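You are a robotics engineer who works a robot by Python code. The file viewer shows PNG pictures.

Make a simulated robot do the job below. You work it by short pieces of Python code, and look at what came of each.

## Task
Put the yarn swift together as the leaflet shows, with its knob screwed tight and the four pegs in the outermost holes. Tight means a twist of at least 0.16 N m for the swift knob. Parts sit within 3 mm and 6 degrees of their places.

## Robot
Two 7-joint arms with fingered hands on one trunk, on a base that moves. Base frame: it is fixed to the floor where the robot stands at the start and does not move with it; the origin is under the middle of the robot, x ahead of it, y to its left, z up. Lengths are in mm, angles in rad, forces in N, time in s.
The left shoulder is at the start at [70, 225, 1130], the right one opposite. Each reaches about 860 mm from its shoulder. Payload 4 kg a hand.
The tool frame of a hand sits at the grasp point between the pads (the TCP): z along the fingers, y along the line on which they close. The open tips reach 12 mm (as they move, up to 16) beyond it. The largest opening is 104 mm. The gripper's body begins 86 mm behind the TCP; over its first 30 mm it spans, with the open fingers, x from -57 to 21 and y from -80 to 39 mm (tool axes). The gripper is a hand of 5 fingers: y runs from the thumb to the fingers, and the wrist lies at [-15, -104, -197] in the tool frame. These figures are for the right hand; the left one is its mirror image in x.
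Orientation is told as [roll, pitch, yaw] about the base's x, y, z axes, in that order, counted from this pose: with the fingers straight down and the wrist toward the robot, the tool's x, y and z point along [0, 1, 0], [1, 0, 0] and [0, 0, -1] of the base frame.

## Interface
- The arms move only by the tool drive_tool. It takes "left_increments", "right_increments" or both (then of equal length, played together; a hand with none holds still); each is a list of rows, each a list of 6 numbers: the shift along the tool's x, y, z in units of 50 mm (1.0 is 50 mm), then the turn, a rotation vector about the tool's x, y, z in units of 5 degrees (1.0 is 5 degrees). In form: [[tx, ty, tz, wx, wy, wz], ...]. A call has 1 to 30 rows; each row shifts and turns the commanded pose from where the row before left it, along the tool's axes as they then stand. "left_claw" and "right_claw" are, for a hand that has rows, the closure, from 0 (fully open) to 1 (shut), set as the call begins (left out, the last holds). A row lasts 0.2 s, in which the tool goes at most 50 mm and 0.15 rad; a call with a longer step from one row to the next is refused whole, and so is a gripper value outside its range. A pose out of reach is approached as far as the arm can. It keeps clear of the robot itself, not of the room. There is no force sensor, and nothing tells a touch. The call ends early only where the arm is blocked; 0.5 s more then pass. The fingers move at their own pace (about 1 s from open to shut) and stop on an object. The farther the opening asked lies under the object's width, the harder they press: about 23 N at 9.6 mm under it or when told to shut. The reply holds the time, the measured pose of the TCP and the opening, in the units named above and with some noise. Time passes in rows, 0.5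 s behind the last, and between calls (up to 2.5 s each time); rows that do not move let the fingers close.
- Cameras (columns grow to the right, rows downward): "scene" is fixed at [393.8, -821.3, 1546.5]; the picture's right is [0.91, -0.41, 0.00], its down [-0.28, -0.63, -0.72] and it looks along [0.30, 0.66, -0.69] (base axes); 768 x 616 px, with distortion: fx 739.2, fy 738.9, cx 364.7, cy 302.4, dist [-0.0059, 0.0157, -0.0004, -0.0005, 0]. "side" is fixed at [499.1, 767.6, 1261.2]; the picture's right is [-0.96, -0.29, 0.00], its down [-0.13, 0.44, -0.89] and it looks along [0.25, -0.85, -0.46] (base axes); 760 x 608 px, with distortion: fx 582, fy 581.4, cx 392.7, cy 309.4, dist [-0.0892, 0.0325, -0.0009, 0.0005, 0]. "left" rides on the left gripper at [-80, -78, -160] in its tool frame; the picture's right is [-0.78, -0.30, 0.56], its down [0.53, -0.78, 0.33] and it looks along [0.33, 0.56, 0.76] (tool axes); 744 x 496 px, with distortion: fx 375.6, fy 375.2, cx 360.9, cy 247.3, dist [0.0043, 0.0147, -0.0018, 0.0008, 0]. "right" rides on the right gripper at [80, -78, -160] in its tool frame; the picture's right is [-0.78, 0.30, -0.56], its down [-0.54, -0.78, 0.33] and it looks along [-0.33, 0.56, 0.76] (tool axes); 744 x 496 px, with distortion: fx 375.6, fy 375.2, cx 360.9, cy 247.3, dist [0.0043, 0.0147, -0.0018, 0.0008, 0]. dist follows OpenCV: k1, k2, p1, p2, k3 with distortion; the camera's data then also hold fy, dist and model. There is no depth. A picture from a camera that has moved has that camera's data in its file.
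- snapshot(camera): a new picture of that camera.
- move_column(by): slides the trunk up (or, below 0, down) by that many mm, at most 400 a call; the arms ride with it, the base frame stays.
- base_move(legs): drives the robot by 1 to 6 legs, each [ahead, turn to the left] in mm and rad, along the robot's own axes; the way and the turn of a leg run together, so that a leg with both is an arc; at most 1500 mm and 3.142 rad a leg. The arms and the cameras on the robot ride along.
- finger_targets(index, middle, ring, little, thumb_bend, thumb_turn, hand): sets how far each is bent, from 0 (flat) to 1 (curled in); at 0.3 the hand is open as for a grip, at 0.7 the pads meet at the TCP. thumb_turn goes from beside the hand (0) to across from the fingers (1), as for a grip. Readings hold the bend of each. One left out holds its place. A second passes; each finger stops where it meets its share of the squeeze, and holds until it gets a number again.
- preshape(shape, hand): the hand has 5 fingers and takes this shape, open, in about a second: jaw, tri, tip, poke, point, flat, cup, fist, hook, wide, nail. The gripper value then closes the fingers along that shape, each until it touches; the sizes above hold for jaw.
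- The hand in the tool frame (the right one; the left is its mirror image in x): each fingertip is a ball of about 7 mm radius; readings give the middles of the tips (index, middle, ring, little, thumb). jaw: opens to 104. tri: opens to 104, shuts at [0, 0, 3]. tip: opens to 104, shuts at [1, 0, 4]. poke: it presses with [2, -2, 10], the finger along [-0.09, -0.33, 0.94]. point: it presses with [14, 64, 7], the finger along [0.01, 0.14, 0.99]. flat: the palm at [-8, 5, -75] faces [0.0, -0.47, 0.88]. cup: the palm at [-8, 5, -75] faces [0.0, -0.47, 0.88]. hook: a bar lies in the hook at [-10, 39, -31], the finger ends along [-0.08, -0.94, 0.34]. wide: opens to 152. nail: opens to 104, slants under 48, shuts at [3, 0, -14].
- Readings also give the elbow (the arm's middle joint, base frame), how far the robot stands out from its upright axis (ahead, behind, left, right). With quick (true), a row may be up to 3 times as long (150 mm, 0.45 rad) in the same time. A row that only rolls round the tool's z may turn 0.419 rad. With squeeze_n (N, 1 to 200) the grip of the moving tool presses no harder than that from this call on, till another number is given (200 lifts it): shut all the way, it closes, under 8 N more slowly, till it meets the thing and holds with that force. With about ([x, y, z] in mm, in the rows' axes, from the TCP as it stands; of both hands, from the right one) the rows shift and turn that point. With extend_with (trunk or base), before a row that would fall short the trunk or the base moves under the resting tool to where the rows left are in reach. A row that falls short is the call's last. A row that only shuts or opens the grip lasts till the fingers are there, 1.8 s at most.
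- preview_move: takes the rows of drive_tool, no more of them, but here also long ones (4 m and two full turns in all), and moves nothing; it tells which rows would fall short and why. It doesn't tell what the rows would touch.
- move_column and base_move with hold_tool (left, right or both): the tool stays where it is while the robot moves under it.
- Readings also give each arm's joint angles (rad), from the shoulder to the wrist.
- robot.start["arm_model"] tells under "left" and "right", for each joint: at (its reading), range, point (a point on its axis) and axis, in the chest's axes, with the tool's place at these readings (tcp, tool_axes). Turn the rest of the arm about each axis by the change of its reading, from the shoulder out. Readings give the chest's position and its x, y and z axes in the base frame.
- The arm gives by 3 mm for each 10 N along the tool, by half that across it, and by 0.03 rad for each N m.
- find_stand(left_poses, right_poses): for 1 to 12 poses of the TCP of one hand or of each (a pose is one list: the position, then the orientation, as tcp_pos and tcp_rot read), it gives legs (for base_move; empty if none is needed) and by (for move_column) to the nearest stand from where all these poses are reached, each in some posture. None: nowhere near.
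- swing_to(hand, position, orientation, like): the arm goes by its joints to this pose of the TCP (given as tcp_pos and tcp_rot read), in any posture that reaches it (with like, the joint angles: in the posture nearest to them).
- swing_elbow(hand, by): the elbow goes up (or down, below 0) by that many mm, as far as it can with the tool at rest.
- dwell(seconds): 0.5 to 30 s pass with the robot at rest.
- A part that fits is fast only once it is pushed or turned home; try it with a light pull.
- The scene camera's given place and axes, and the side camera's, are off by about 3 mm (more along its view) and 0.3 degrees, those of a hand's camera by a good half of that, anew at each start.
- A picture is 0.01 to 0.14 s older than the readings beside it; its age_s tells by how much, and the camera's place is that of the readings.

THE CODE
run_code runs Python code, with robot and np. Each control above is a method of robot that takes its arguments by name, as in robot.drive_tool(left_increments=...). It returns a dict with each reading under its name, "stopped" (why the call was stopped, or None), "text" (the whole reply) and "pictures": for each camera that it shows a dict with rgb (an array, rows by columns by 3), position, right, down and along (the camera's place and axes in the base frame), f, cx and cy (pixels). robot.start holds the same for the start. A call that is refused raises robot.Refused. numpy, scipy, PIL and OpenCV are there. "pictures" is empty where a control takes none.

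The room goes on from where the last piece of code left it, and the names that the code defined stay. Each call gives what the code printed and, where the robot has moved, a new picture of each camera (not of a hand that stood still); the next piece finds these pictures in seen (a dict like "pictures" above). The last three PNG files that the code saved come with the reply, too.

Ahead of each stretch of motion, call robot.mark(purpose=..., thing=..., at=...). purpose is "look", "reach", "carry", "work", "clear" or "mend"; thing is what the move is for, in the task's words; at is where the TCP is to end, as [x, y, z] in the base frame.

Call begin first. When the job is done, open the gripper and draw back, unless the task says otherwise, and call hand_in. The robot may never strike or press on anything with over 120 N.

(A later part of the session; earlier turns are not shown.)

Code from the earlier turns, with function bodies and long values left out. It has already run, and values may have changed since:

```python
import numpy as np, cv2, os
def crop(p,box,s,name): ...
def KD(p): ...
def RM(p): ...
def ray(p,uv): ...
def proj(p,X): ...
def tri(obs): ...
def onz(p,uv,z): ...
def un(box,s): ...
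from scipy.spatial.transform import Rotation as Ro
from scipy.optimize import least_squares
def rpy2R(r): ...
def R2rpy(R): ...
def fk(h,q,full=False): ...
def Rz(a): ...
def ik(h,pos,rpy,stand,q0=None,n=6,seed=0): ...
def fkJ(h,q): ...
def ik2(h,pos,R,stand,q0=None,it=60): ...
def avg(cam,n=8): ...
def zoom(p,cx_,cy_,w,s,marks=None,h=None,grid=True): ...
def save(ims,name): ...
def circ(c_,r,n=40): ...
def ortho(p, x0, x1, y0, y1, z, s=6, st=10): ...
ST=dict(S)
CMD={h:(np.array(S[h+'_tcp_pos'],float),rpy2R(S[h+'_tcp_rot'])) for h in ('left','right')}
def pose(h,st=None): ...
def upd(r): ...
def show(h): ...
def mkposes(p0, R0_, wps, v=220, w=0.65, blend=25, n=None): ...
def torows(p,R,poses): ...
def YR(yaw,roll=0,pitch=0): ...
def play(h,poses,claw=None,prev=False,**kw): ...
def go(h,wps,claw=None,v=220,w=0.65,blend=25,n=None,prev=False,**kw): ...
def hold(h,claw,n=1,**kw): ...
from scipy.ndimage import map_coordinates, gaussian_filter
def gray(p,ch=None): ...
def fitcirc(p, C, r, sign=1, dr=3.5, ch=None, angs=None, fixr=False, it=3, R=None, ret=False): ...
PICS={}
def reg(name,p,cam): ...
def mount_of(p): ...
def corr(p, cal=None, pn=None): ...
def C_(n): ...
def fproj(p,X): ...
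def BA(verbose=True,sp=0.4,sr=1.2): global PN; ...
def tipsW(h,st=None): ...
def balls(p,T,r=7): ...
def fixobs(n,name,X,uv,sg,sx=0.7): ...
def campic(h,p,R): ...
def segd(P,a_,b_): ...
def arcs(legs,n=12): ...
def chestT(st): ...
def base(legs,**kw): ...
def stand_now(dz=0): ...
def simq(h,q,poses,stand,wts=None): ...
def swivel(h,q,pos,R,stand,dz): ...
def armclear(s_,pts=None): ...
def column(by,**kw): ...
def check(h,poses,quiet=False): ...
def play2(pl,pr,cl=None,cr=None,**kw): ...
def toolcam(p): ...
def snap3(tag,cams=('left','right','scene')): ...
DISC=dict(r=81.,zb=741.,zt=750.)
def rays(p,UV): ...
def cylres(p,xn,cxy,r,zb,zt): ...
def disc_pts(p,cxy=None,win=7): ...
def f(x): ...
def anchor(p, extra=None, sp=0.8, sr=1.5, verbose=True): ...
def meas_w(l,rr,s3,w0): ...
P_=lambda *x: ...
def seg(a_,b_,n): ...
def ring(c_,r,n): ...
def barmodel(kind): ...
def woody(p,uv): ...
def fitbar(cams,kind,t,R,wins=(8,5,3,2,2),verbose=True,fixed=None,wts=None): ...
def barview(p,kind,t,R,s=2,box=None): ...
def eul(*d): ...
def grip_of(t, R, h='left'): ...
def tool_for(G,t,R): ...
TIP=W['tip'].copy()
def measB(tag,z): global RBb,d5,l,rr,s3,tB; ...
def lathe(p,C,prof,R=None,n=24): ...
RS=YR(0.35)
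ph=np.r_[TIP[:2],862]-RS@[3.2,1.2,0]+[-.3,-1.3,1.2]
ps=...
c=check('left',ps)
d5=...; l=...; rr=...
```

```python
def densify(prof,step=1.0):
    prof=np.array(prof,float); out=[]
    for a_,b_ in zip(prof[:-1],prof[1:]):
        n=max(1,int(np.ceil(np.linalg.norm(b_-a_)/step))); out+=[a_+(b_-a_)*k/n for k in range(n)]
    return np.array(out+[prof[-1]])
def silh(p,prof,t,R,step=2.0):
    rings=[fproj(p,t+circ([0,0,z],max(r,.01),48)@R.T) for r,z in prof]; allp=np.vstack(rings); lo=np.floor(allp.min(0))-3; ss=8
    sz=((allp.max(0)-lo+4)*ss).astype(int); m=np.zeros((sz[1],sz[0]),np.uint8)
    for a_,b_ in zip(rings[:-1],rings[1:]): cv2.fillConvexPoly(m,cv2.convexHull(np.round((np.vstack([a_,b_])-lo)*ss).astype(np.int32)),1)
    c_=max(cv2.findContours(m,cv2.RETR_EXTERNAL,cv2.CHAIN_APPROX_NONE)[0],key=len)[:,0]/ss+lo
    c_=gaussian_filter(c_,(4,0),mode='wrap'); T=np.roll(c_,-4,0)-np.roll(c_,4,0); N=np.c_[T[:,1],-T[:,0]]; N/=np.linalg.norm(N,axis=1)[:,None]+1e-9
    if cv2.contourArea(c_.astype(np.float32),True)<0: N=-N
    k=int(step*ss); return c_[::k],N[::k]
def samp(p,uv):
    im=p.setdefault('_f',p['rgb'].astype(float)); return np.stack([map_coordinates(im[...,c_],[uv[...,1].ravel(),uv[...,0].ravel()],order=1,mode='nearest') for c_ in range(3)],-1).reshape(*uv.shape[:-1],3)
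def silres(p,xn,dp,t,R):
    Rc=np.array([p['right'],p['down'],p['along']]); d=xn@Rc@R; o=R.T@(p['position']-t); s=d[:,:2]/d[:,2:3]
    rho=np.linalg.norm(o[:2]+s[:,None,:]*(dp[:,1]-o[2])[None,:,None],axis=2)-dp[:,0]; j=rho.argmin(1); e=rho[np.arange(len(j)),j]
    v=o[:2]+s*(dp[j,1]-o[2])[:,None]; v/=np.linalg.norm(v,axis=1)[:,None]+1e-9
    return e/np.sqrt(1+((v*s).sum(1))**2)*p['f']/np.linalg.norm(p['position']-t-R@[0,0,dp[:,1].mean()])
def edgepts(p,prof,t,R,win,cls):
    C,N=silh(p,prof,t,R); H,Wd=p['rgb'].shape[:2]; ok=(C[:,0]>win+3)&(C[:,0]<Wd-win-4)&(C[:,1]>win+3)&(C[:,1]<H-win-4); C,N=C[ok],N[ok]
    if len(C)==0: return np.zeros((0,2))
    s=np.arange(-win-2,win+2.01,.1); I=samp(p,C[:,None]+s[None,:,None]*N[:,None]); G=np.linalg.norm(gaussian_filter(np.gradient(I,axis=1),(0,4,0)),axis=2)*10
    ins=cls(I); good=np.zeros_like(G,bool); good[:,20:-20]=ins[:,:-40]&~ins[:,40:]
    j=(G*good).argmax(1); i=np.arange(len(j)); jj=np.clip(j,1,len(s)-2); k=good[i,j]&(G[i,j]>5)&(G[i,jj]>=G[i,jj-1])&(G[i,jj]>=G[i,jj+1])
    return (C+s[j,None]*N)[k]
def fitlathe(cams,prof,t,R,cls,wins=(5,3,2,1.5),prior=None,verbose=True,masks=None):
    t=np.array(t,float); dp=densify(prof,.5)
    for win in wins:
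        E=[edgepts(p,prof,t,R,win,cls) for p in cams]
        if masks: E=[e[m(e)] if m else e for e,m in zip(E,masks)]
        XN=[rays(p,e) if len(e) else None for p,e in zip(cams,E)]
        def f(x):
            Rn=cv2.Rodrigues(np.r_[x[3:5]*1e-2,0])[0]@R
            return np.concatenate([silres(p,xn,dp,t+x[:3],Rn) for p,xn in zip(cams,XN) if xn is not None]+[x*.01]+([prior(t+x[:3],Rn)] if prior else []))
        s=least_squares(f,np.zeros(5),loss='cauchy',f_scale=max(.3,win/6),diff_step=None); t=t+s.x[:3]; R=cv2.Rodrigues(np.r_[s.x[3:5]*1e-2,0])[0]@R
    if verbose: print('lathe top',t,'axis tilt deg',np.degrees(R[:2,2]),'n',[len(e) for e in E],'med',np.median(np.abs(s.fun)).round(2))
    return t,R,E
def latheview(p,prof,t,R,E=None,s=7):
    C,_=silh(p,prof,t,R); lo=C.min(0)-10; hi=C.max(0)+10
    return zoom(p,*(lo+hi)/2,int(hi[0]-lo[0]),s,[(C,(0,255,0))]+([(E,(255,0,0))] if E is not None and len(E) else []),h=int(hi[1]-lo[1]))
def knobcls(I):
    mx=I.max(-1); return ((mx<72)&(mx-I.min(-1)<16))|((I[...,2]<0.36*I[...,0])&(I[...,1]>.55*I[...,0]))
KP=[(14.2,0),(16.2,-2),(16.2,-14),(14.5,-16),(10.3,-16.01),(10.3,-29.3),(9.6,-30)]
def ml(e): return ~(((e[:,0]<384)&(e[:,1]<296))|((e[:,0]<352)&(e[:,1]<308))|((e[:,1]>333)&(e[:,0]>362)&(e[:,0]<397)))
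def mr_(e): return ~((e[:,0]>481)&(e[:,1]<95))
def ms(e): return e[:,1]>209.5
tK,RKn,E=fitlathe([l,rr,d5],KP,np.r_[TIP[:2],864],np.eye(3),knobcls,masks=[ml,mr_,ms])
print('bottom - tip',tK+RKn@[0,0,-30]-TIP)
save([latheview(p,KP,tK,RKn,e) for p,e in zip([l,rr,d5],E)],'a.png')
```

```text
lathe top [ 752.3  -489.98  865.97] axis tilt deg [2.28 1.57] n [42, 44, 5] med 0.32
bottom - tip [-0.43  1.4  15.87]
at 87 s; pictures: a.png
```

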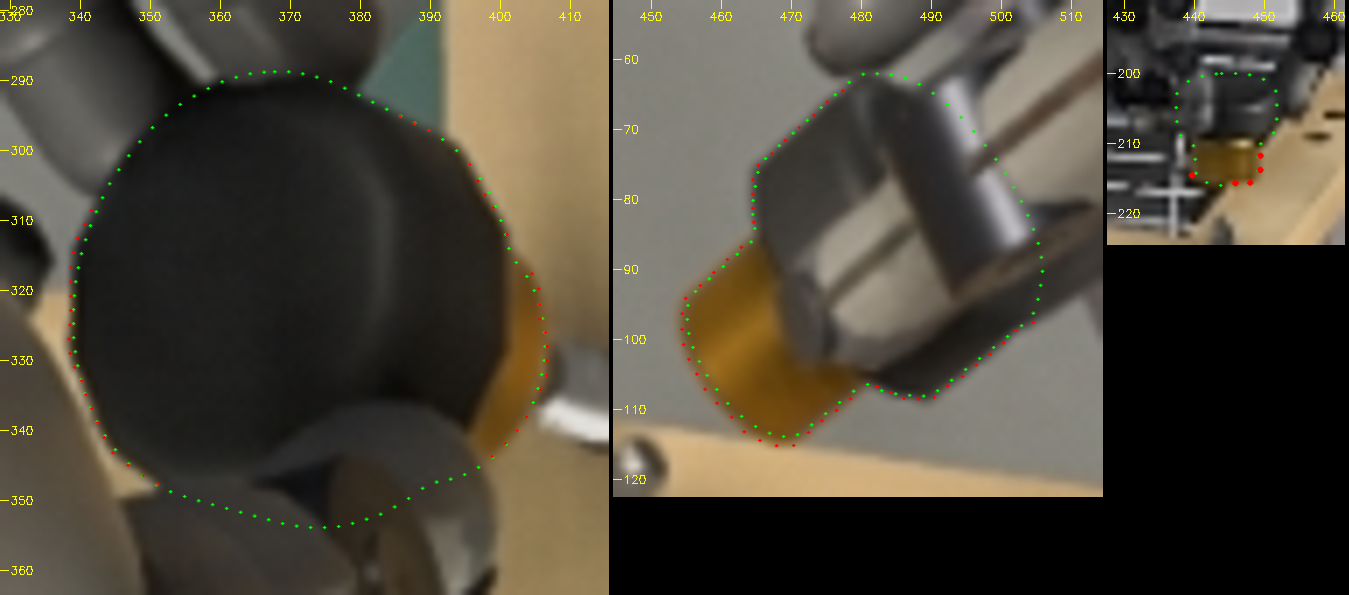

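```python
def baredges(p,kind,t,R,win):
    Pm,Tm,Km=barmodel(kind); k0=np.abs(Pm[:,1])>20; Pm,Tm,Km=Pm[k0],Tm[k0],Km[k0]
    X=t+Pm@R.T; ok=(X-p['position'])@p['along']>40
    uv=fproj(p,X); tg=fproj(p,X+.5*Tm@R.T)-uv; tg/=np.linalg.norm(tg,axis=1)[:,None]+1e-9; nn=np.c_[tg[:,1],-tg[:,0]]
    H,Wd=p['rgb'].shape[:2]; ok&=(uv[:,0]>win+2)&(uv[:,0]<Wd-win-3)&(uv[:,1]>win+2)&(uv[:,1]<H-win-3)
    Xc=(X-p['position'])@RM(p).T; ok&=np.hypot(Xc[:,0],Xc[:,1])<1.3*Xc[:,2]
    Pin=Pm.copy(); e0=Km==0; Pin[e0,0]*=.55; Pin[e0&(np.abs(Pm[:,1])>214),1]*=.975; Pin[~e0]+=np.cross(Tm[~e0],[0,0,1.])*4.5
    uin=np.nan_to_num(fproj(p,t+Pin@R.T)); ok&=woody(p,np.clip(uin,-1,2000)); nn*=np.sign(((uin-uv)*nn).sum(1))[:,None]; idx=np.where(ok)[0]
    if len(idx)==0: return np.zeros((0,3)),np.zeros((0,2)),np.zeros((0,2)),np.zeros(0)
    s=np.arange(-win,win+.01,.1); S_=uv[idx,None]+s[None,:,None]*nn[idx,None]
    I=map_coordinates(gray(p),[S_[...,1].ravel(),S_[...,0].ravel()],order=3,mode='nearest').reshape(len(idx),-1)
    G=gaussian_filter(np.gradient(I,axis=1),(0,3))*10; G=np.where(Km[idx,None]==1,G,np.abs(G)); j=G.argmax(1); k=(j>1)&(j<len(s)-2)&(G.max(1)>4); idx=idx[k]; j=j[k]
    return Pm[idx],uv[idx]+s[j,None]*nn[idx],nn[idx],np.where(Km[idx]==1,1,.6)
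def fitcross(raws,t,R,wins=(6,4,2,2),verbose=True,fixc=True,usedisc=True):
    # one rigid cross (frame of bar A) and the pose noise of each hand picture
    hs=[i for i,p in enumerate(raws) if p['cam'] in('left','right')]; pn={i:np.zeros(6) for i in hs}; t=np.array(t,float); QB=Rz(-np.pi/2)
    cam=lambda i,pn:corr(raws[i],None,pn.get(i))
    for win in wins:
        D=[];DD=[]
        for i in range(len(raws)):
            q=cam(i,pn); a_=baredges(q,'A',t,R,win); b_=baredges(q,'B',t,R@QB,win)
            D.append((np.vstack([a_[0],b_[0]@QB.T]),*[np.concatenate([a_[k],b_[k]]) for k in (1,2,3)]))
            U=disc_pts(q,t[:2]) if usedisc and raws[i]['cam']!='side' else []; DD.append(rays(q,U) if len(U)>5 else None)
        def un_(x): return t+x[:3],cv2.Rodrigues(x[3:6]*1e-3)[0]@R,{i:x[6+6*k:12+6*k] for k,i in enumerate(hs)}
        def f(x):
            tn,Rn,pp=un_(x); out=[]
            for i,(Pm,m,nn,w) in enumerate(D):
                q=cam(i,pp)
                if len(Pm): e=((fproj(q,tn+Pm@Rn.T)-m)*nn).sum(1)*w/max(.25,win/10); out.append(np.sign(e)*np.sqrt(np.log1p(e*e))*min(1,np.sqrt(60/len(e))))
                if DD[i] is not None: e=cylres(q,DD[i],tn[:2]+[-.05,.2],DISC['r'],DISC['zb'],DISC['zt'])/.4; out.append(np.sign(e)*np.sqrt(np.log1p(e*e))*min(1,np.sqrt(15/len(e))))
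            for i in hs: out.append(pp[i]/[1,1,1,2,2,2])
            out.append((tn-CC)/([.15,.15,.3] if fixc else [20,20,1.])); out.append(Rn[:2,2]/.02)
            return np.concatenate(out)
        s=least_squares(f,np.concatenate([np.zeros(6)]+[pn[i] for i in hs])); t,R,pn=un_(s.x)
    if verbose: print('cross',t,'rpy deg',np.degrees(Ro.from_matrix(R).as_euler('xyz')),'n',[len(d_[0]) for d_ in D],{raws[i]['cam']:pn[i] for i in hs})
    return t,R,[cam(i,pn) for i in range(len(raws))]
CC=np.array([751.75,-492.2,807.3])
raw=lambda tag,cams=('left','right','scene','side'):[PICS[tag+c_] for c_ in cams]
tC,RC,(l,rr,s3,d5)=fitcross(raw('k5'),CC,Rz(np.radians(-2.35)))
print('tip px',proj(l,TIP),proj(rr,TIP),proj(l,tC))
for r1,Ln,rh in [(10.8,30.5,16.2),(11,31,16.3)]:
    KP=[(rh-2,0),(rh,-2),(rh,-14),(rh-1.7,-16),(r1,-16.01),(r1,-Ln+.7),(r1-.7,-Ln)]
    tK,RKn,E=fitlathe([l,rr,d5],KP,tK,RKn,knobcls,masks=[ml,mr_,ms]); print('bottom - tip',tK+RKn@[0,0,-Ln]-np.r_[tC[:2],TIP[2]])
save([latheview(p,KP,tK,RKn,e) for p,e in zip([l,rr,d5],E)],'a.png')
```

```text
cross [ 751.78 -491.99  807.33] rpy deg [ 0.06  0.02 -2.4 ] n [212, 298, 291, 462] {'left': array([ 2.13, -0.83,  1.01,  0.95, -0.17, -3.24]), 'right': array([ 0.07, -1.32,  1.15, -1.45, -0.19, -1.88])}
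tip px [405.54 333.23] [449.48 117.22] [414.71 336.06]
lathe top [ 752.77 -490.24  865.94] axis tilt deg [1.68 0.82] n [39, 47, 5] med 0.18
bottom - tip [ 0.1   1.31 15.33]
lathe top [ 753.01 -490.17  866.28] axis tilt deg [1.58 0.34] n [42, 48, 7] med 0.3
bottom - tip [ 0.37  1.63 15.17]
at 87 s; pictures: a.png
```

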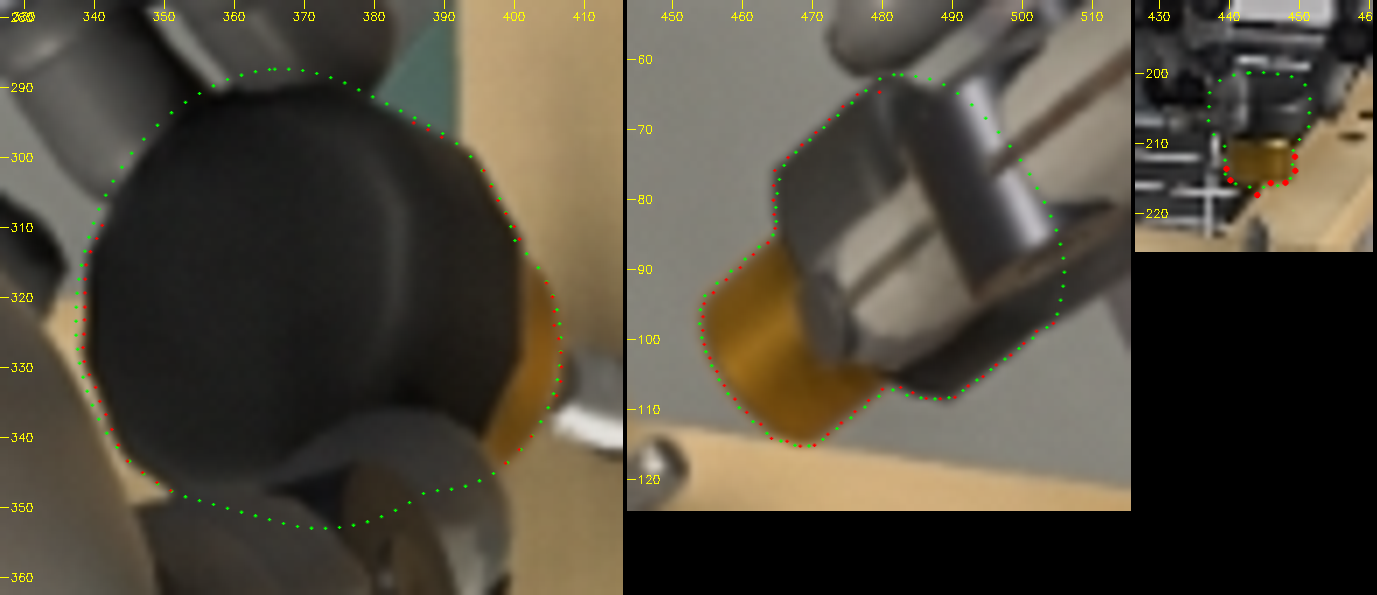

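```python
KP=[(14.2,0),(16.2,-2),(16.2,-14),(14.5,-16),(10.8,-16.01),(10.8,-29.8),(10.1,-30.5)]
tK,RKn,E=fitlathe([l,rr,d5],KP,tK,RKn,knobcls,masks=[ml,mr_,ms])
GK=grip_of(tK,RKn); AX=np.array([751.7,-492.15])
def kpose(ztop,dyaw=0): return tool_for(GK,(AX[0],AX[1],ztop),Rz(dyaw))
play('left',[kpose(z) for z in (863,858,854,851.5,849.5,847.5)])
def measK(tag,z,view=True):
    global tC,RC,l,rr,s3,d5,tK,RKn
    snap3(tag,('left','right','scene','side')); tC,RC,(l,rr,s3,d5)=fitcross(raw(tag),tC,RC,fixc=False)
    def mr2(e):
        T=np.array(ST['left_fingertips']); P_=tipsW('left'); return np.ones(len(e),bool)
    tK,RKn,E=fitlathe([l,rr],KP,np.r_[tC[:2],z],np.eye(3),knobcls,masks=[ml,None],prior=lambda t,R:R[:2,2]*20)
    print('bottom - tip',tK+RKn@[0,0,-30.5]-np.r_[tC[:2],TIP[2]],'gap to bar',tK[2]-30.5-tC[2])
    if view: save([latheview(p,KP,tK,RKn,e) for p,e in zip([l,rr],E)]+[zoom(d5,443,218,36,12)],'a.png')
measK('k6',847.5)
```

```text
lathe top [ 752.8  -490.19  865.93] axis tilt deg [1.61 0.94] n [39, 47, 5] med 0.19
t 88.4 left pos [ 750.  -497.   844.2] rpy [-0.001, -0.033, 0.349] open 25.7 stopped None | meas-cmd [-0.18  1.83 -0.41] [-0.0061, -0.0033, -0.001]
   tips [[-6.0, 19.4, 4.2], [11.0, 22.4, 3.8], [26.3, 15.7, 0.2], [41.4, 18.2, -11.6], [-0.4, -18.1, 1.9]] q [ 1.17 -0.15 -1.44  0.98  0.49 -1.74  1.9 ] chest [228.8, -183.8, 1191.0]
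cross [ 751.82 -491.92  807.3 ] rpy deg [ 0.08  0.03 -2.4 ] n [205, 285, 284, 411] {'left': array([ 1.02, -0.93, -1.24,  0.88, -0.11, -1.4 ]), 'right': array([ 0.21, -1.16,  1.13, -0.96, -0.51, -2.02])}
lathe top [ 751.04 -491.6   846.34] axis tilt deg [-1.76  0.51] n [44, 47] med 0.17
bottom - tip [ 0.15  0.04 -4.28] gap to bar 8.532361916639275
at 88 s; pictures: scene, left, side, a.png
```

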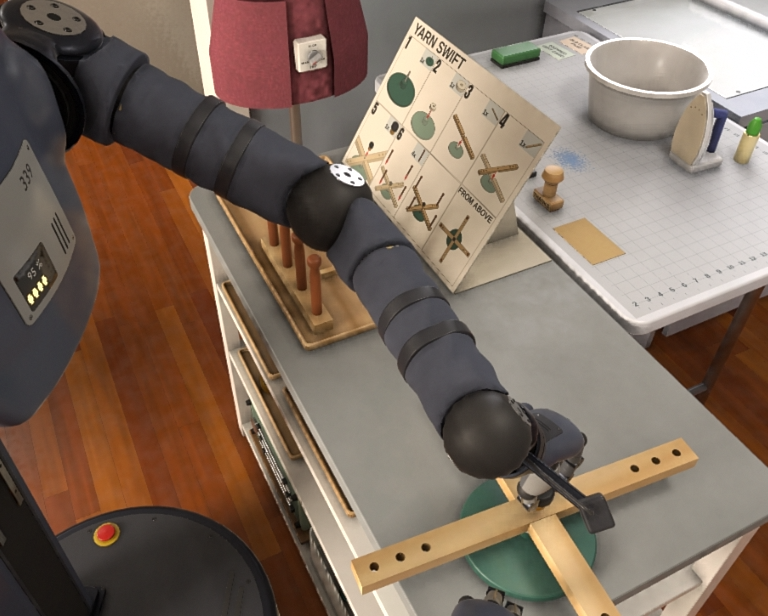

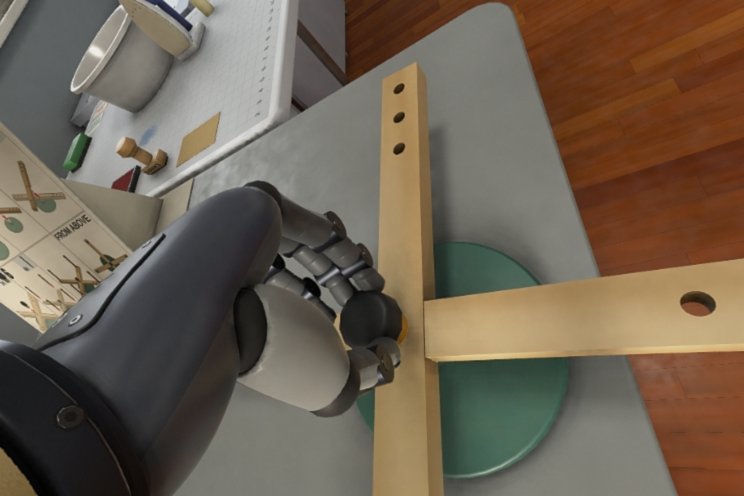

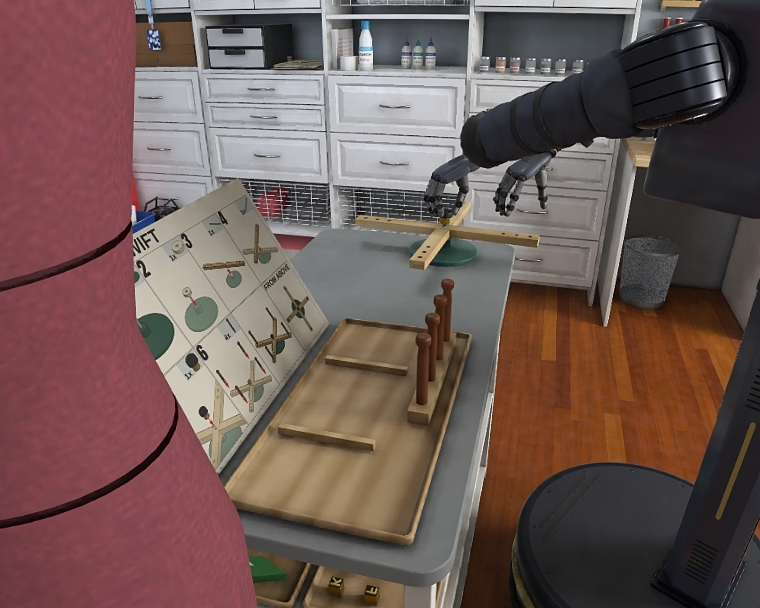

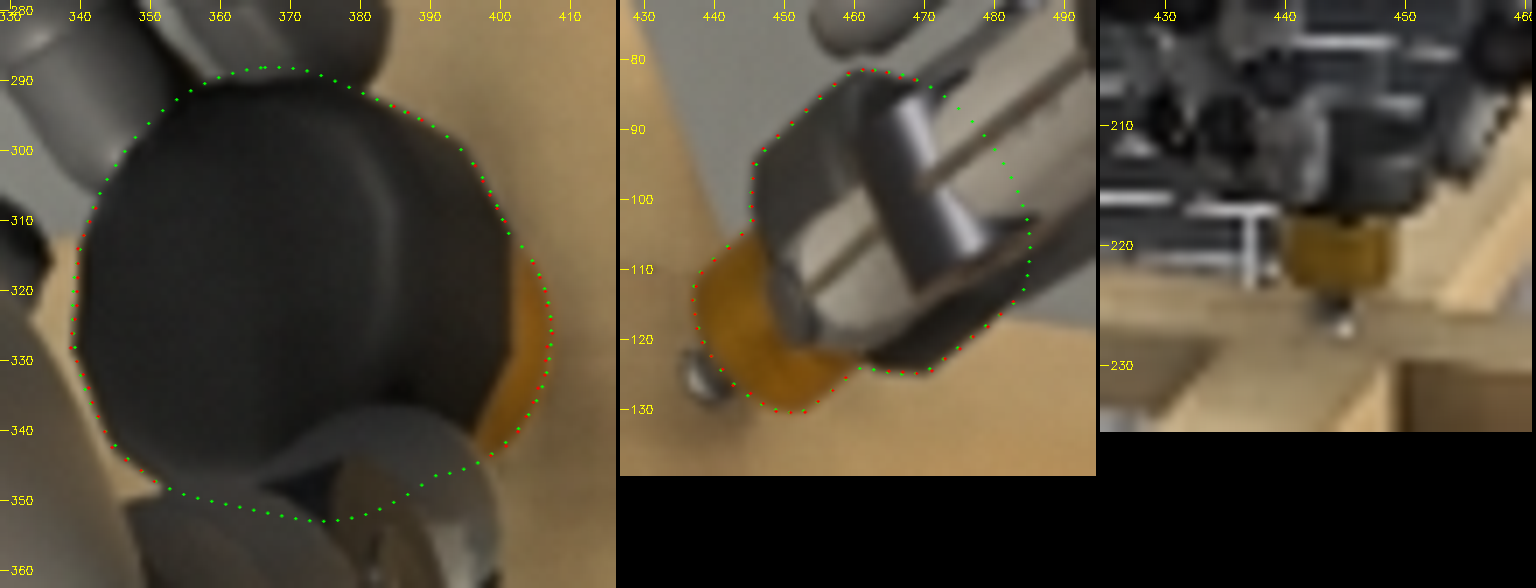

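```python
tp0=toolcam(l)[0]; print(tp0, tK[2]-tp0[2])
GK=grip_of(tK+[0.2,0,0],eul(-.3,-1.3,0))
play('left',[kpose(z) for z in (845.7,844.8,843.8,843.2)])
measK('k7',843.5); tp1=toolcam(l)[0]; print(tp1,tK[2]-tp1[2])
```

```text
[ 750.83 -496.36  846.17] 0.16609485638753085
t 89.5 left pos [ 751.8 -497.5  841.8] rpy [0.018, -0.017, 0.349] open 25.7 stopped None | meas-cmd [1.2  1.86 0.34] [0.0011, -0.0044, -0.0005]
   tips [[-6.0, 19.4, 4.2], [11.0, 22.4, 3.8], [26.3, 15.7, 0.2], [41.4, 18.2, -11.6], [-0.4, -18.1, 1.9]] q [ 1.2  -0.16 -1.49  0.94  0.57 -1.72  1.9 ] chest [228.7, -185.2, 1190.5]
cross [ 751.79 -491.92  807.33] rpy deg [ 0.06  0.01 -2.41] n [206, 280, 283, 413] {'left': array([ 1.23,  0.34, -0.53,  1.16,  0.84, -1.48]), 'right': array([ 0.23, -1.18,  1.09, -1.67, -0.66, -2.3 ])}
lathe top [ 752.39 -491.91  843.03] axis tilt deg [-0.28 -0.49] n [43, 43] med 0.17
bottom - tip [ 0.74  0.27 -7.6 ] gap to bar 5.198628921512864
[ 752.22 -496.8   842.89] 0.1433801437025295
at 90 s; pictures: scene, left, side, a.png
```

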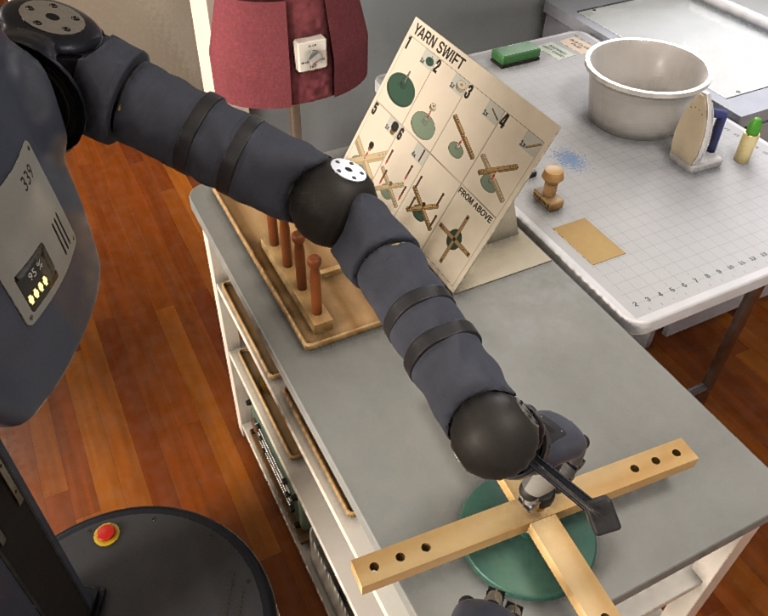

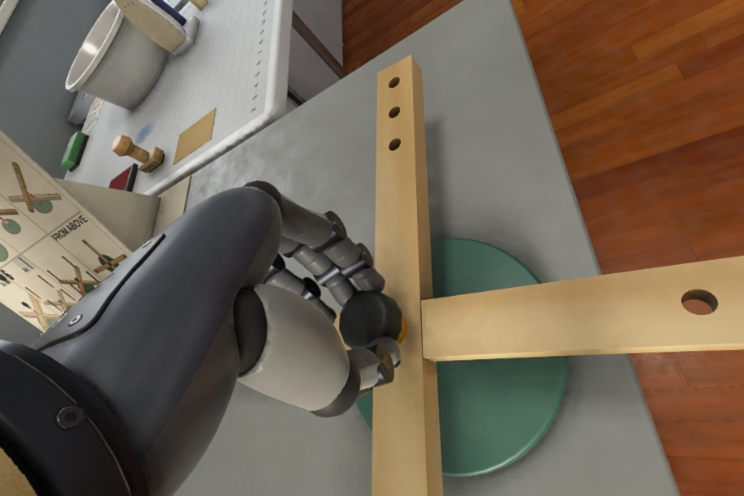

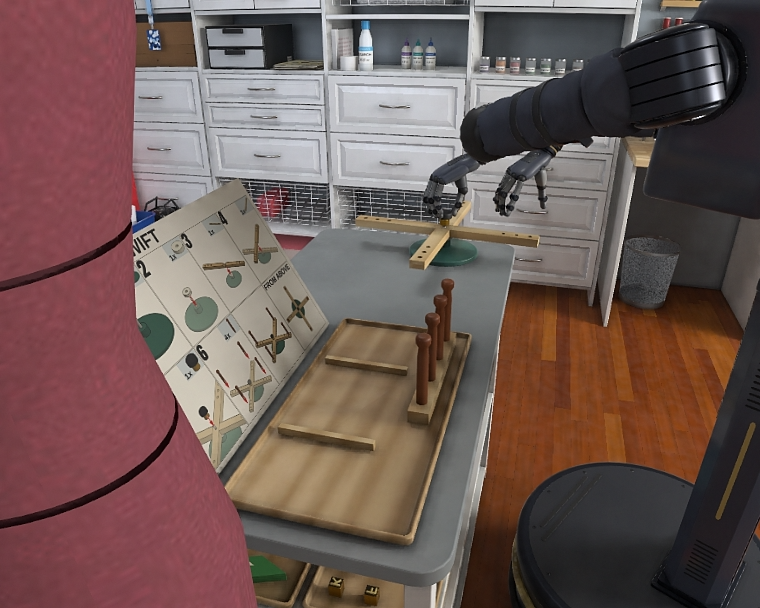

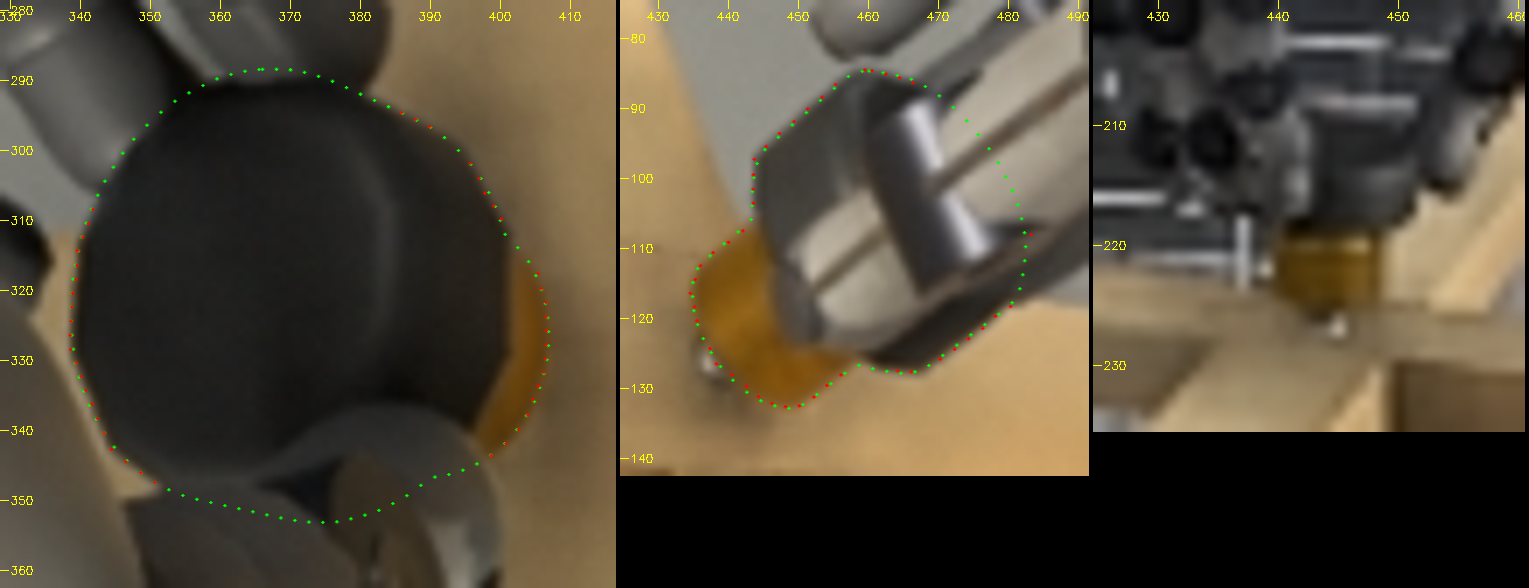

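```python
p0,R_=CMD['left']
play('left',[(p0+d_,R_) for d_ in np.array([[-.3,-.1,-1.2],[-.4,-.1,-2.5],[-.4,-.1,-3.5]])])
measK('k8',841); tp1=toolcam(l)[0]; print(tp1,tK[2]-tp1[2])
```

```text
t 90.2 left pos [ 751.8 -497.5  841.5] rpy [0.018, -0.02, 0.348] open 25.5 stopped None | meas-cmd [1.6  1.96 3.54] [0.0021, -0.0072, -0.0015]
   tips [[-6.0, 19.4, 4.2], [11.0, 22.4, 3.8], [26.3, 15.7, 0.2], [41.4, 18.2, -11.6], [-0.4, -18.1, 1.9]] q [ 1.2  -0.17 -1.49  0.94  0.57 -1.71  1.9 ] chest [228.3, -184.8, 1190.6]
cross [ 751.78 -491.94  807.36] rpy deg [ 0.07  0.02 -2.41] n [204, 286, 283, 411] {'left': array([ 1.45,  0.01,  0.36,  1.28,  0.11, -0.14]), 'right': array([-1.18, -1.12,  0.33, -0.68, -0.17, -1.5 ])}
lathe top [ 752.5  -491.79  842.96] axis tilt deg [-0.07 -0.2 ] n [46, 46] med 0.16
bottom - tip [ 0.76  0.26 -7.67] gap to bar 5.0987119554749825
[ 752.15 -496.83  842.57] 0.3856371742505189
at 90 s; pictures: scene, side, a.png
```

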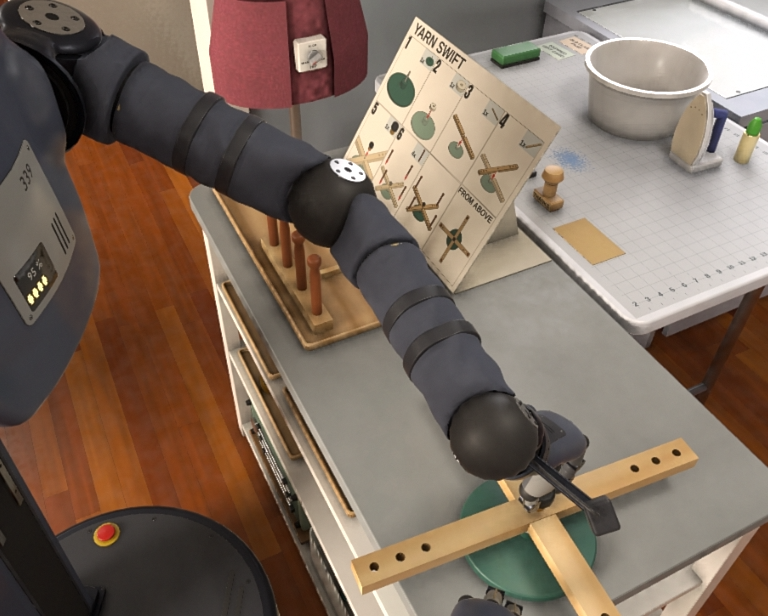

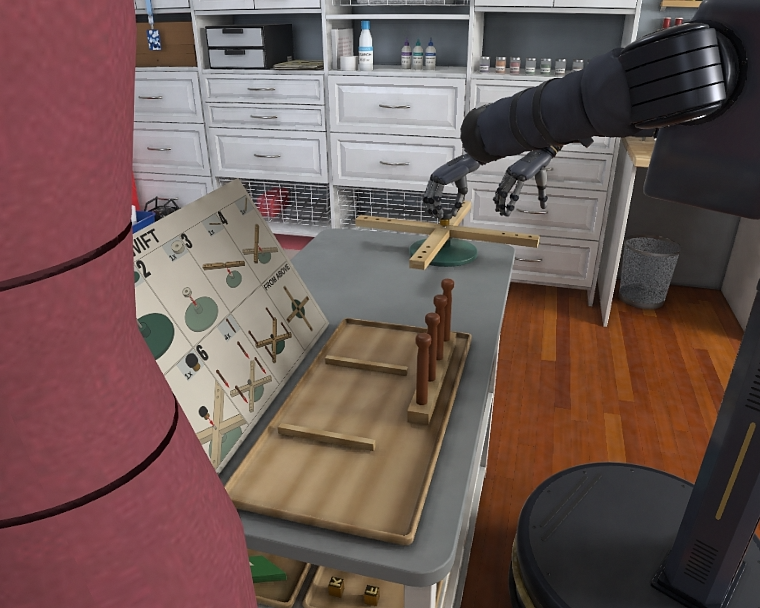

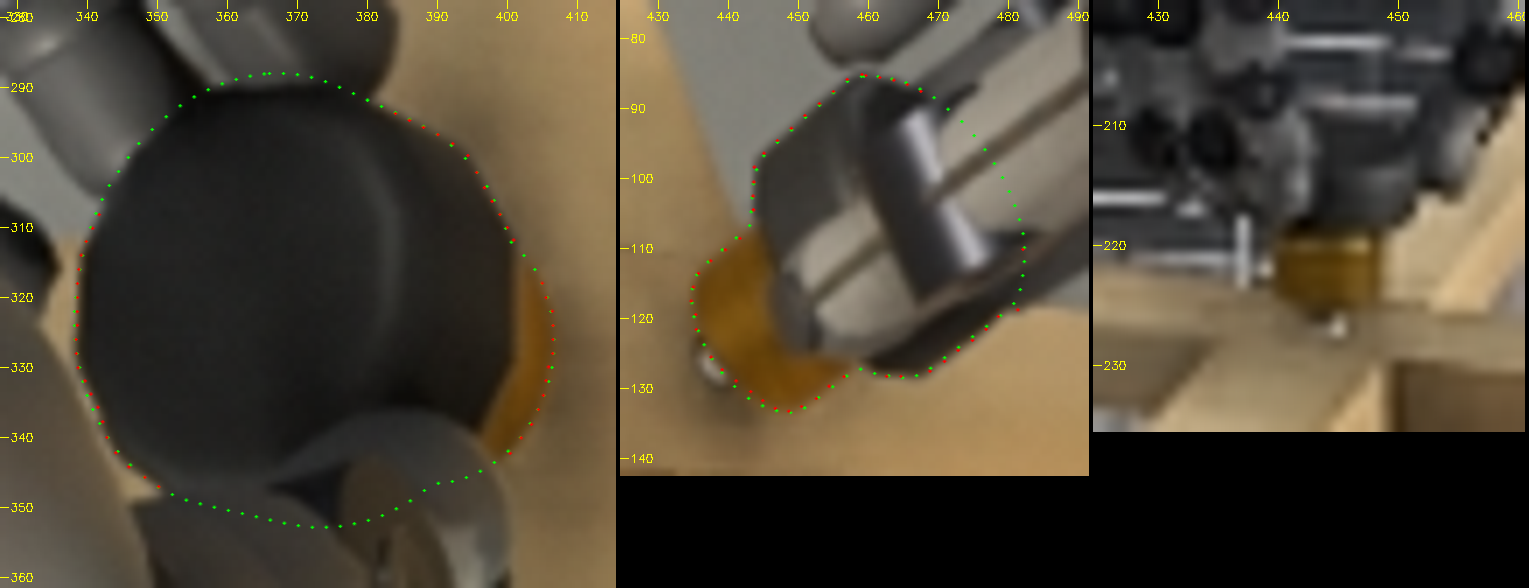

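```python
def turnposes(h,axis_pt,ang,dz=0,step=.145,ease=True):
    p0,R_=CMD[h]; n=int(np.ceil(abs(ang)/step))+(2 if ease else 0); w=np.ones(n)
    if ease: w[0]=w[-1]=.3; w[1]=w[-2]=.7
    u=np.cumsum(w)/w.sum(); a3=np.r_[axis_pt,p0[2]]
    return [(a3+Rz(ang*k)@(p0-a3)+[0,0,dz*k],Rz(ang*k)@R_) for k in u]
axp=CMD['left'][0][:2]+(tK-tp1)[:2]-[.3,0]
ps=turnposes('left',axp,-2.65,dz=0.3); c=check('left',ps)
if c['err']<1 and c['cl']>95 and c['m']>.08:
    robot.mark(purpose='work',thing='swift knob',at=ps[-1][0].round().tolist())
    play('left',ps); measK('k9',842); tp1=toolcam(l)[0]; print(tp1,tK[2]-tp1[2]); print(ST['text'].split('\n')[-7:])
```

```text
check left 21 {'err': 0.05, 'm': 0.25, 'cl': 220.91, 'elz': 1073.31} end el [ 673.78 -153.43 1088.21] [ 1.25  0.07 -1.41  0.71  1.9  -1.21 -1.37]
t 94.8 left pos [ 748.2 -489.2  840.1] rpy [0.024, -0.018, -2.294] open 25.5 stopped None | meas-cmd [0.28 0.75 1.84] [-0.0078, -0.0004, 0.0066]
   tips [[-6.4, 17.8, 3.6], [11.7, 19.7, 2.5], [26.3, 15.7, 0.2], [41.4, 18.2, -11.6], [-0.5, -19.1, 1.2]] q [ 1.26  0.08 -1.43  0.74  1.92 -1.19 -1.36] chest [228.9, -183.6, 1189.3]
cross [ 751.86 -491.97  807.31] rpy deg [ 0.07  0.02 -2.42] n [194, 214, 389, 408] {'left': array([-0.09,  0.46, -0.53, -1.22, -0.31,  0.5 ]), 'right': array([-0.99, -1.08,  0.09, -0.15, -0.15, -1.59])}
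lathe top [ 752.19 -491.47  842.84] axis tilt deg [0.39 1.33] n [38, 45] med 0.14
bottom - tip [ 0.12 -0.21 -7.78] gap to bar 5.0248489927734
[ 748.02 -488.36  842.27] 0.5628985678212075
['right_elbow: [210.1, -713.6, 1044.9]', "left joints allow a turn about the tool's z of: [0.175, -3.142]", 'trunk travel left (down, up): [-685.0, 255.0]', 'robot x, y, heading: [230.3, -180.9, -0.459]', 'stands out: [693.0, 270.0, 308.0, 560.0]', 'chest position: [228.9, -183.6, 1189.3]', 'chest axes: [[0.894, -0.4482, 0.0001], [0.4482, 0.894, -0.0005], [0.0001, 0.0005, 1.0]]']
at 95 s; pictures: scene, left, side, a.png
```

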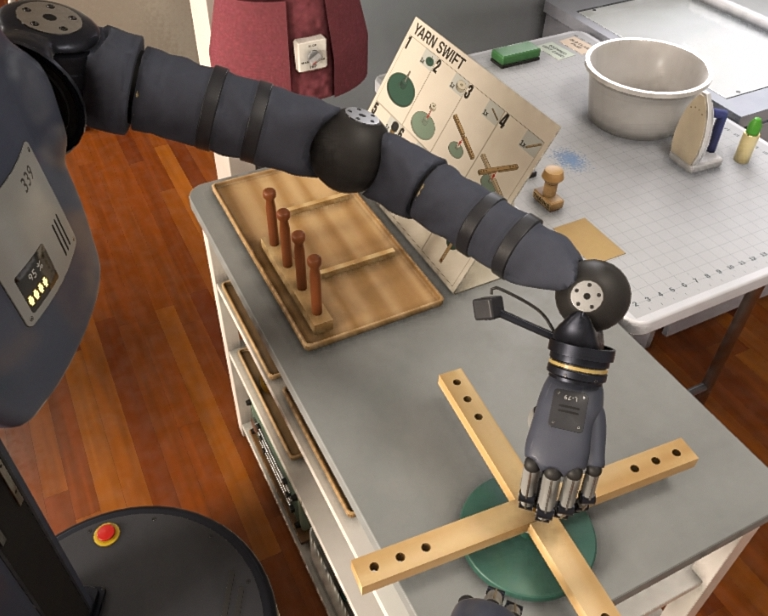

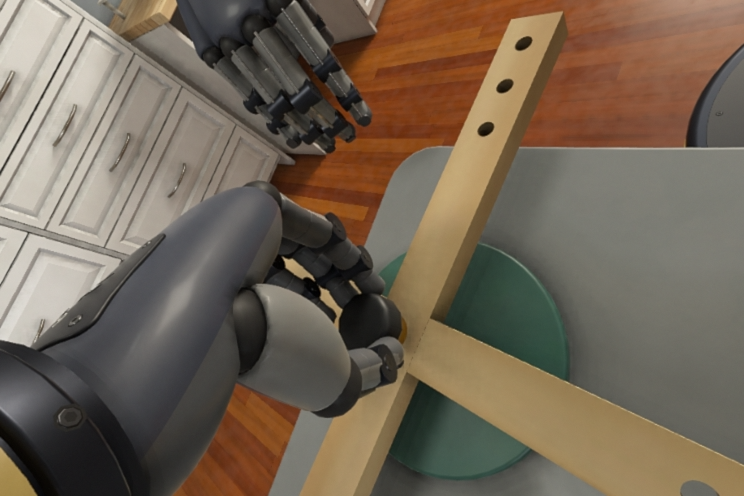

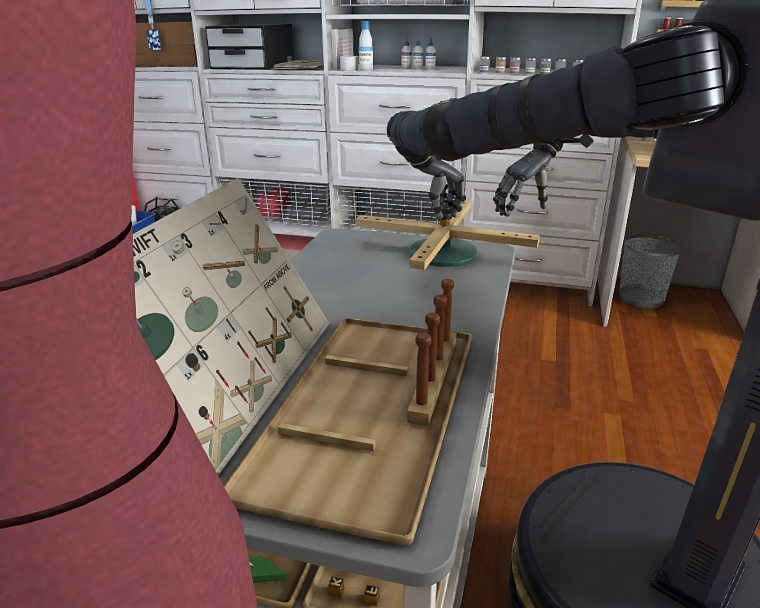

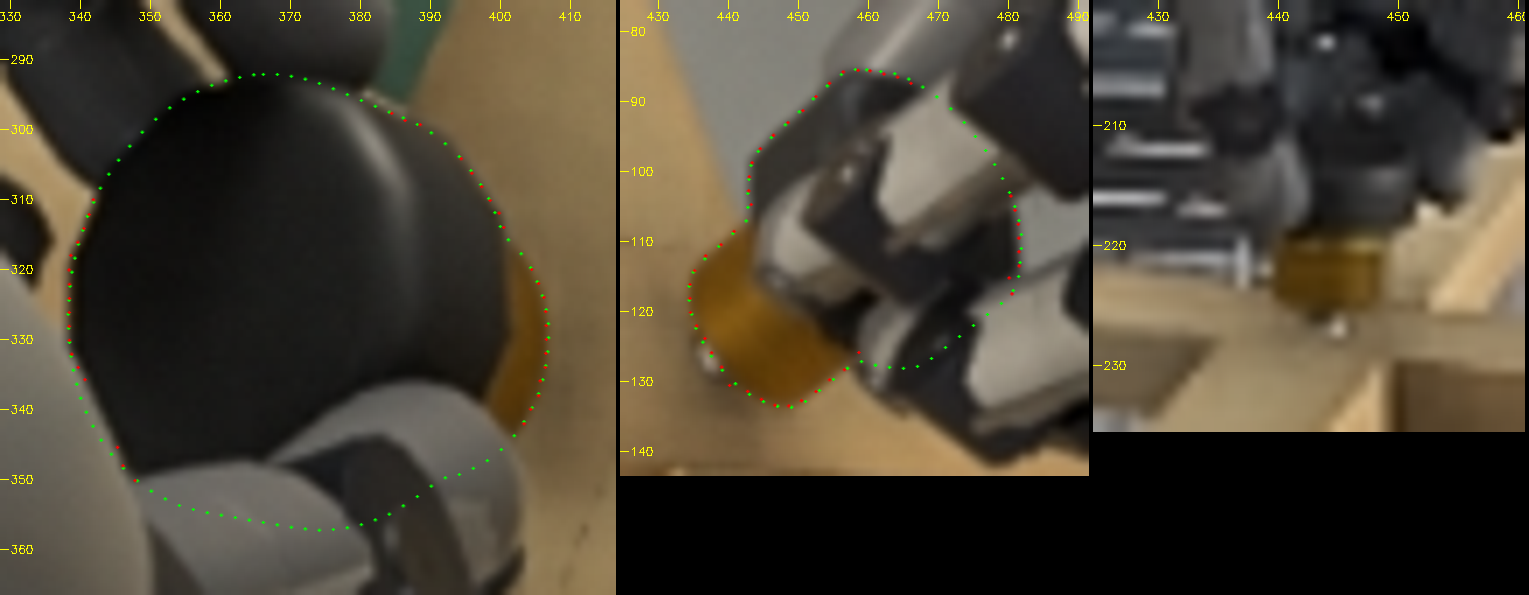

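```python
AXK=np.array([752.0,-491.9]); KT=np.array([4.4,1.6,0]); Y0,Y1=0.35,-2.33
OFF=[np.array([1.7,2.4,1.0]),np.array([0.2,1.6,1.0])]
def kcmd(y,ztcp):
    u=(y-Y0)/(Y1-Y0); R=YR(y); return (np.r_[AXK,ztcp]-R@KT-(OFF[0]*(1-u)+OFF[1]*u),R)
def eased(n):
    w=np.ones(n); w[0]=w[-1]=.3; w[1]=w[-2]=.7; return np.cumsum(w)/w.sum()
def windback(ztcp,y1=None,y0=None):
    y1=Y1 if y1 is None else y1; y0=Y0 if y0 is None else y0
    n=int(np.ceil(abs(y0-y1)/.3))+2; ps=[kcmd(y1,ztcp)]+[kcmd(y1+(y0-y1)*u,ztcp) for u in eased(n)]
    return ps
ps=windback(841.5,-2.3); check('left',ps)
try: play('left',ps,prev=True)
except Exception as e: print(e)
rows=torows(*CMD['left'],ps); print(np.array(rows))
```

```text
check left 12 {'err': 0.04, 'm': 0.25, 'cl': 228.69, 'elz': 1089.75} end el [ 635.14 -214.6  1089.75] [ 1.26 -0.16 -1.59  0.95  0.7  -1.67  1.96]
12 every row is in reach
left fingertips at the last pose, as now bent (base frame): [[769.0, -497.0, 837.0], [765.0, -480.0, 837.0], [756.0, -467.0, 840.0], [753.0, -452.0, 852.0], [732.0, -505.0, 838.0]]
[[ 0.02 -0.03 -0.04  0.14 -0.21 -0.  ]
 [-0.    0.01  0.    0.    0.   -1.01]
 [-0.01  0.02  0.    0.    0.   -2.36]
 [-0.01  0.03  0.    0.    0.   -3.37]
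 [-0.01  0.03  0.    0.    0.   -3.37]
 [-0.01  0.03  0.    0.    0.   -3.37]
 [-0.01  0.03  0.    0.    0.   -3.37]
 [-0.01  0.03  0.    0.    0.   -3.37]
 [-0.01  0.02  0.    0.    0.   -3.37]
 [-0.01  0.02  0.    0.    0.   -3.37]
 [-0.01  0.02  0.    0.    0.   -2.36]
 [-0.    0.01  0.    0.    0.   -1.01]]
at 95 s; pictures: scene, side
```

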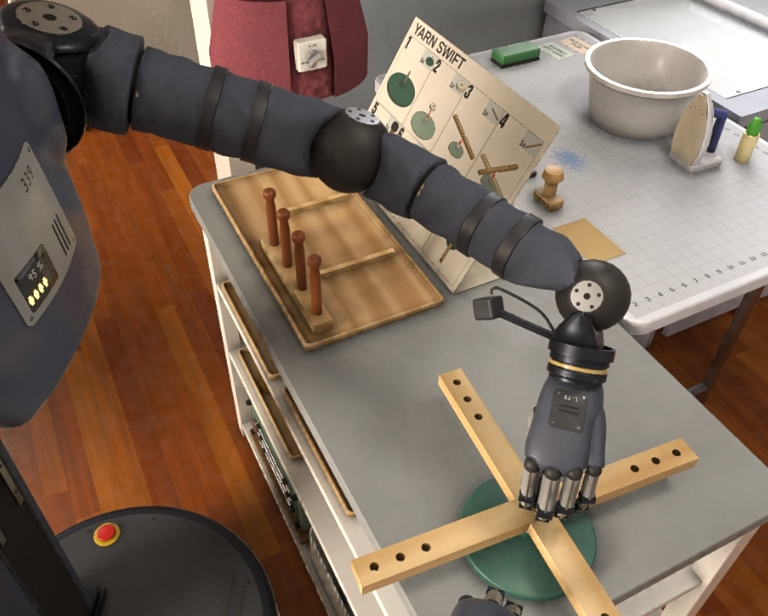

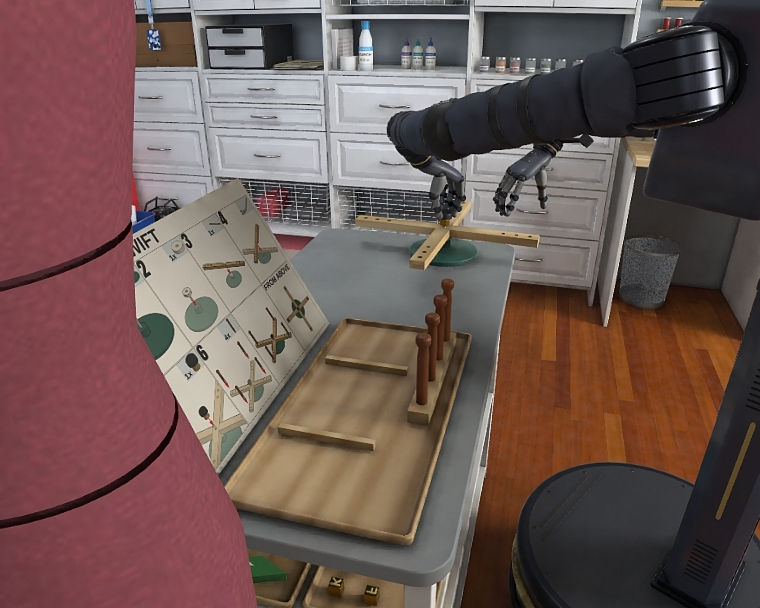

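```python
robot.mark(purpose='work',thing='swift knob',at=ps[-1][0].round().tolist())
ps=[ps[0]]+ps
try:
    play('left',ps,claw=0.55)
    measK('k10',842); tp1=toolcam(l)[0]; print(tp1,tK[2]-tp1[2],tp1-CMD['left'][0])
except robot.Refused as e: print('refused',e)
```

```text
t 98.0 left pos [ 749.9 -498.8  839.3] rpy [-0.006, 0.0, 0.349] open 46.8 stopped None | meas-cmd [-0.41  0.18 -1.2 ] [-0.0056, -0.0021, -0.001]
   tips [[-5.5, 29.2, 2.6], [11.2, 29.5, 3.5], [27.0, 31.3, 0.4], [41.7, 32.3, -11.0], [0.4, -30.2, 2.9]] q [ 1.24 -0.14 -1.55  0.98  0.66 -1.68  1.96] chest [228.1, -185.9, 1189.4]
cross [ 751.78 -491.93  807.29] rpy deg [ 0.09  0.03 -2.4 ] n [204, 284, 278, 393] {'left': array([ 1.49, -0.56, -0.04,  0.39, -1.43, -1.35]), 'right': array([-0.44, -1.85,  0.39, -0.05,  0.53, -2.07])}
lathe top [ 751.86 -492.19  842.62] axis tilt deg [-1.43 -0.77] n [47, 37] med 0.22
bottom - tip [ 0.84  0.15 -8.  ] gap to bar 4.830399780120274
[ 750.93 -497.55  841.78] 0.8423112074680148 [0.63 1.43 1.28]
at 98 s; pictures: scene, left, side, a.png
```

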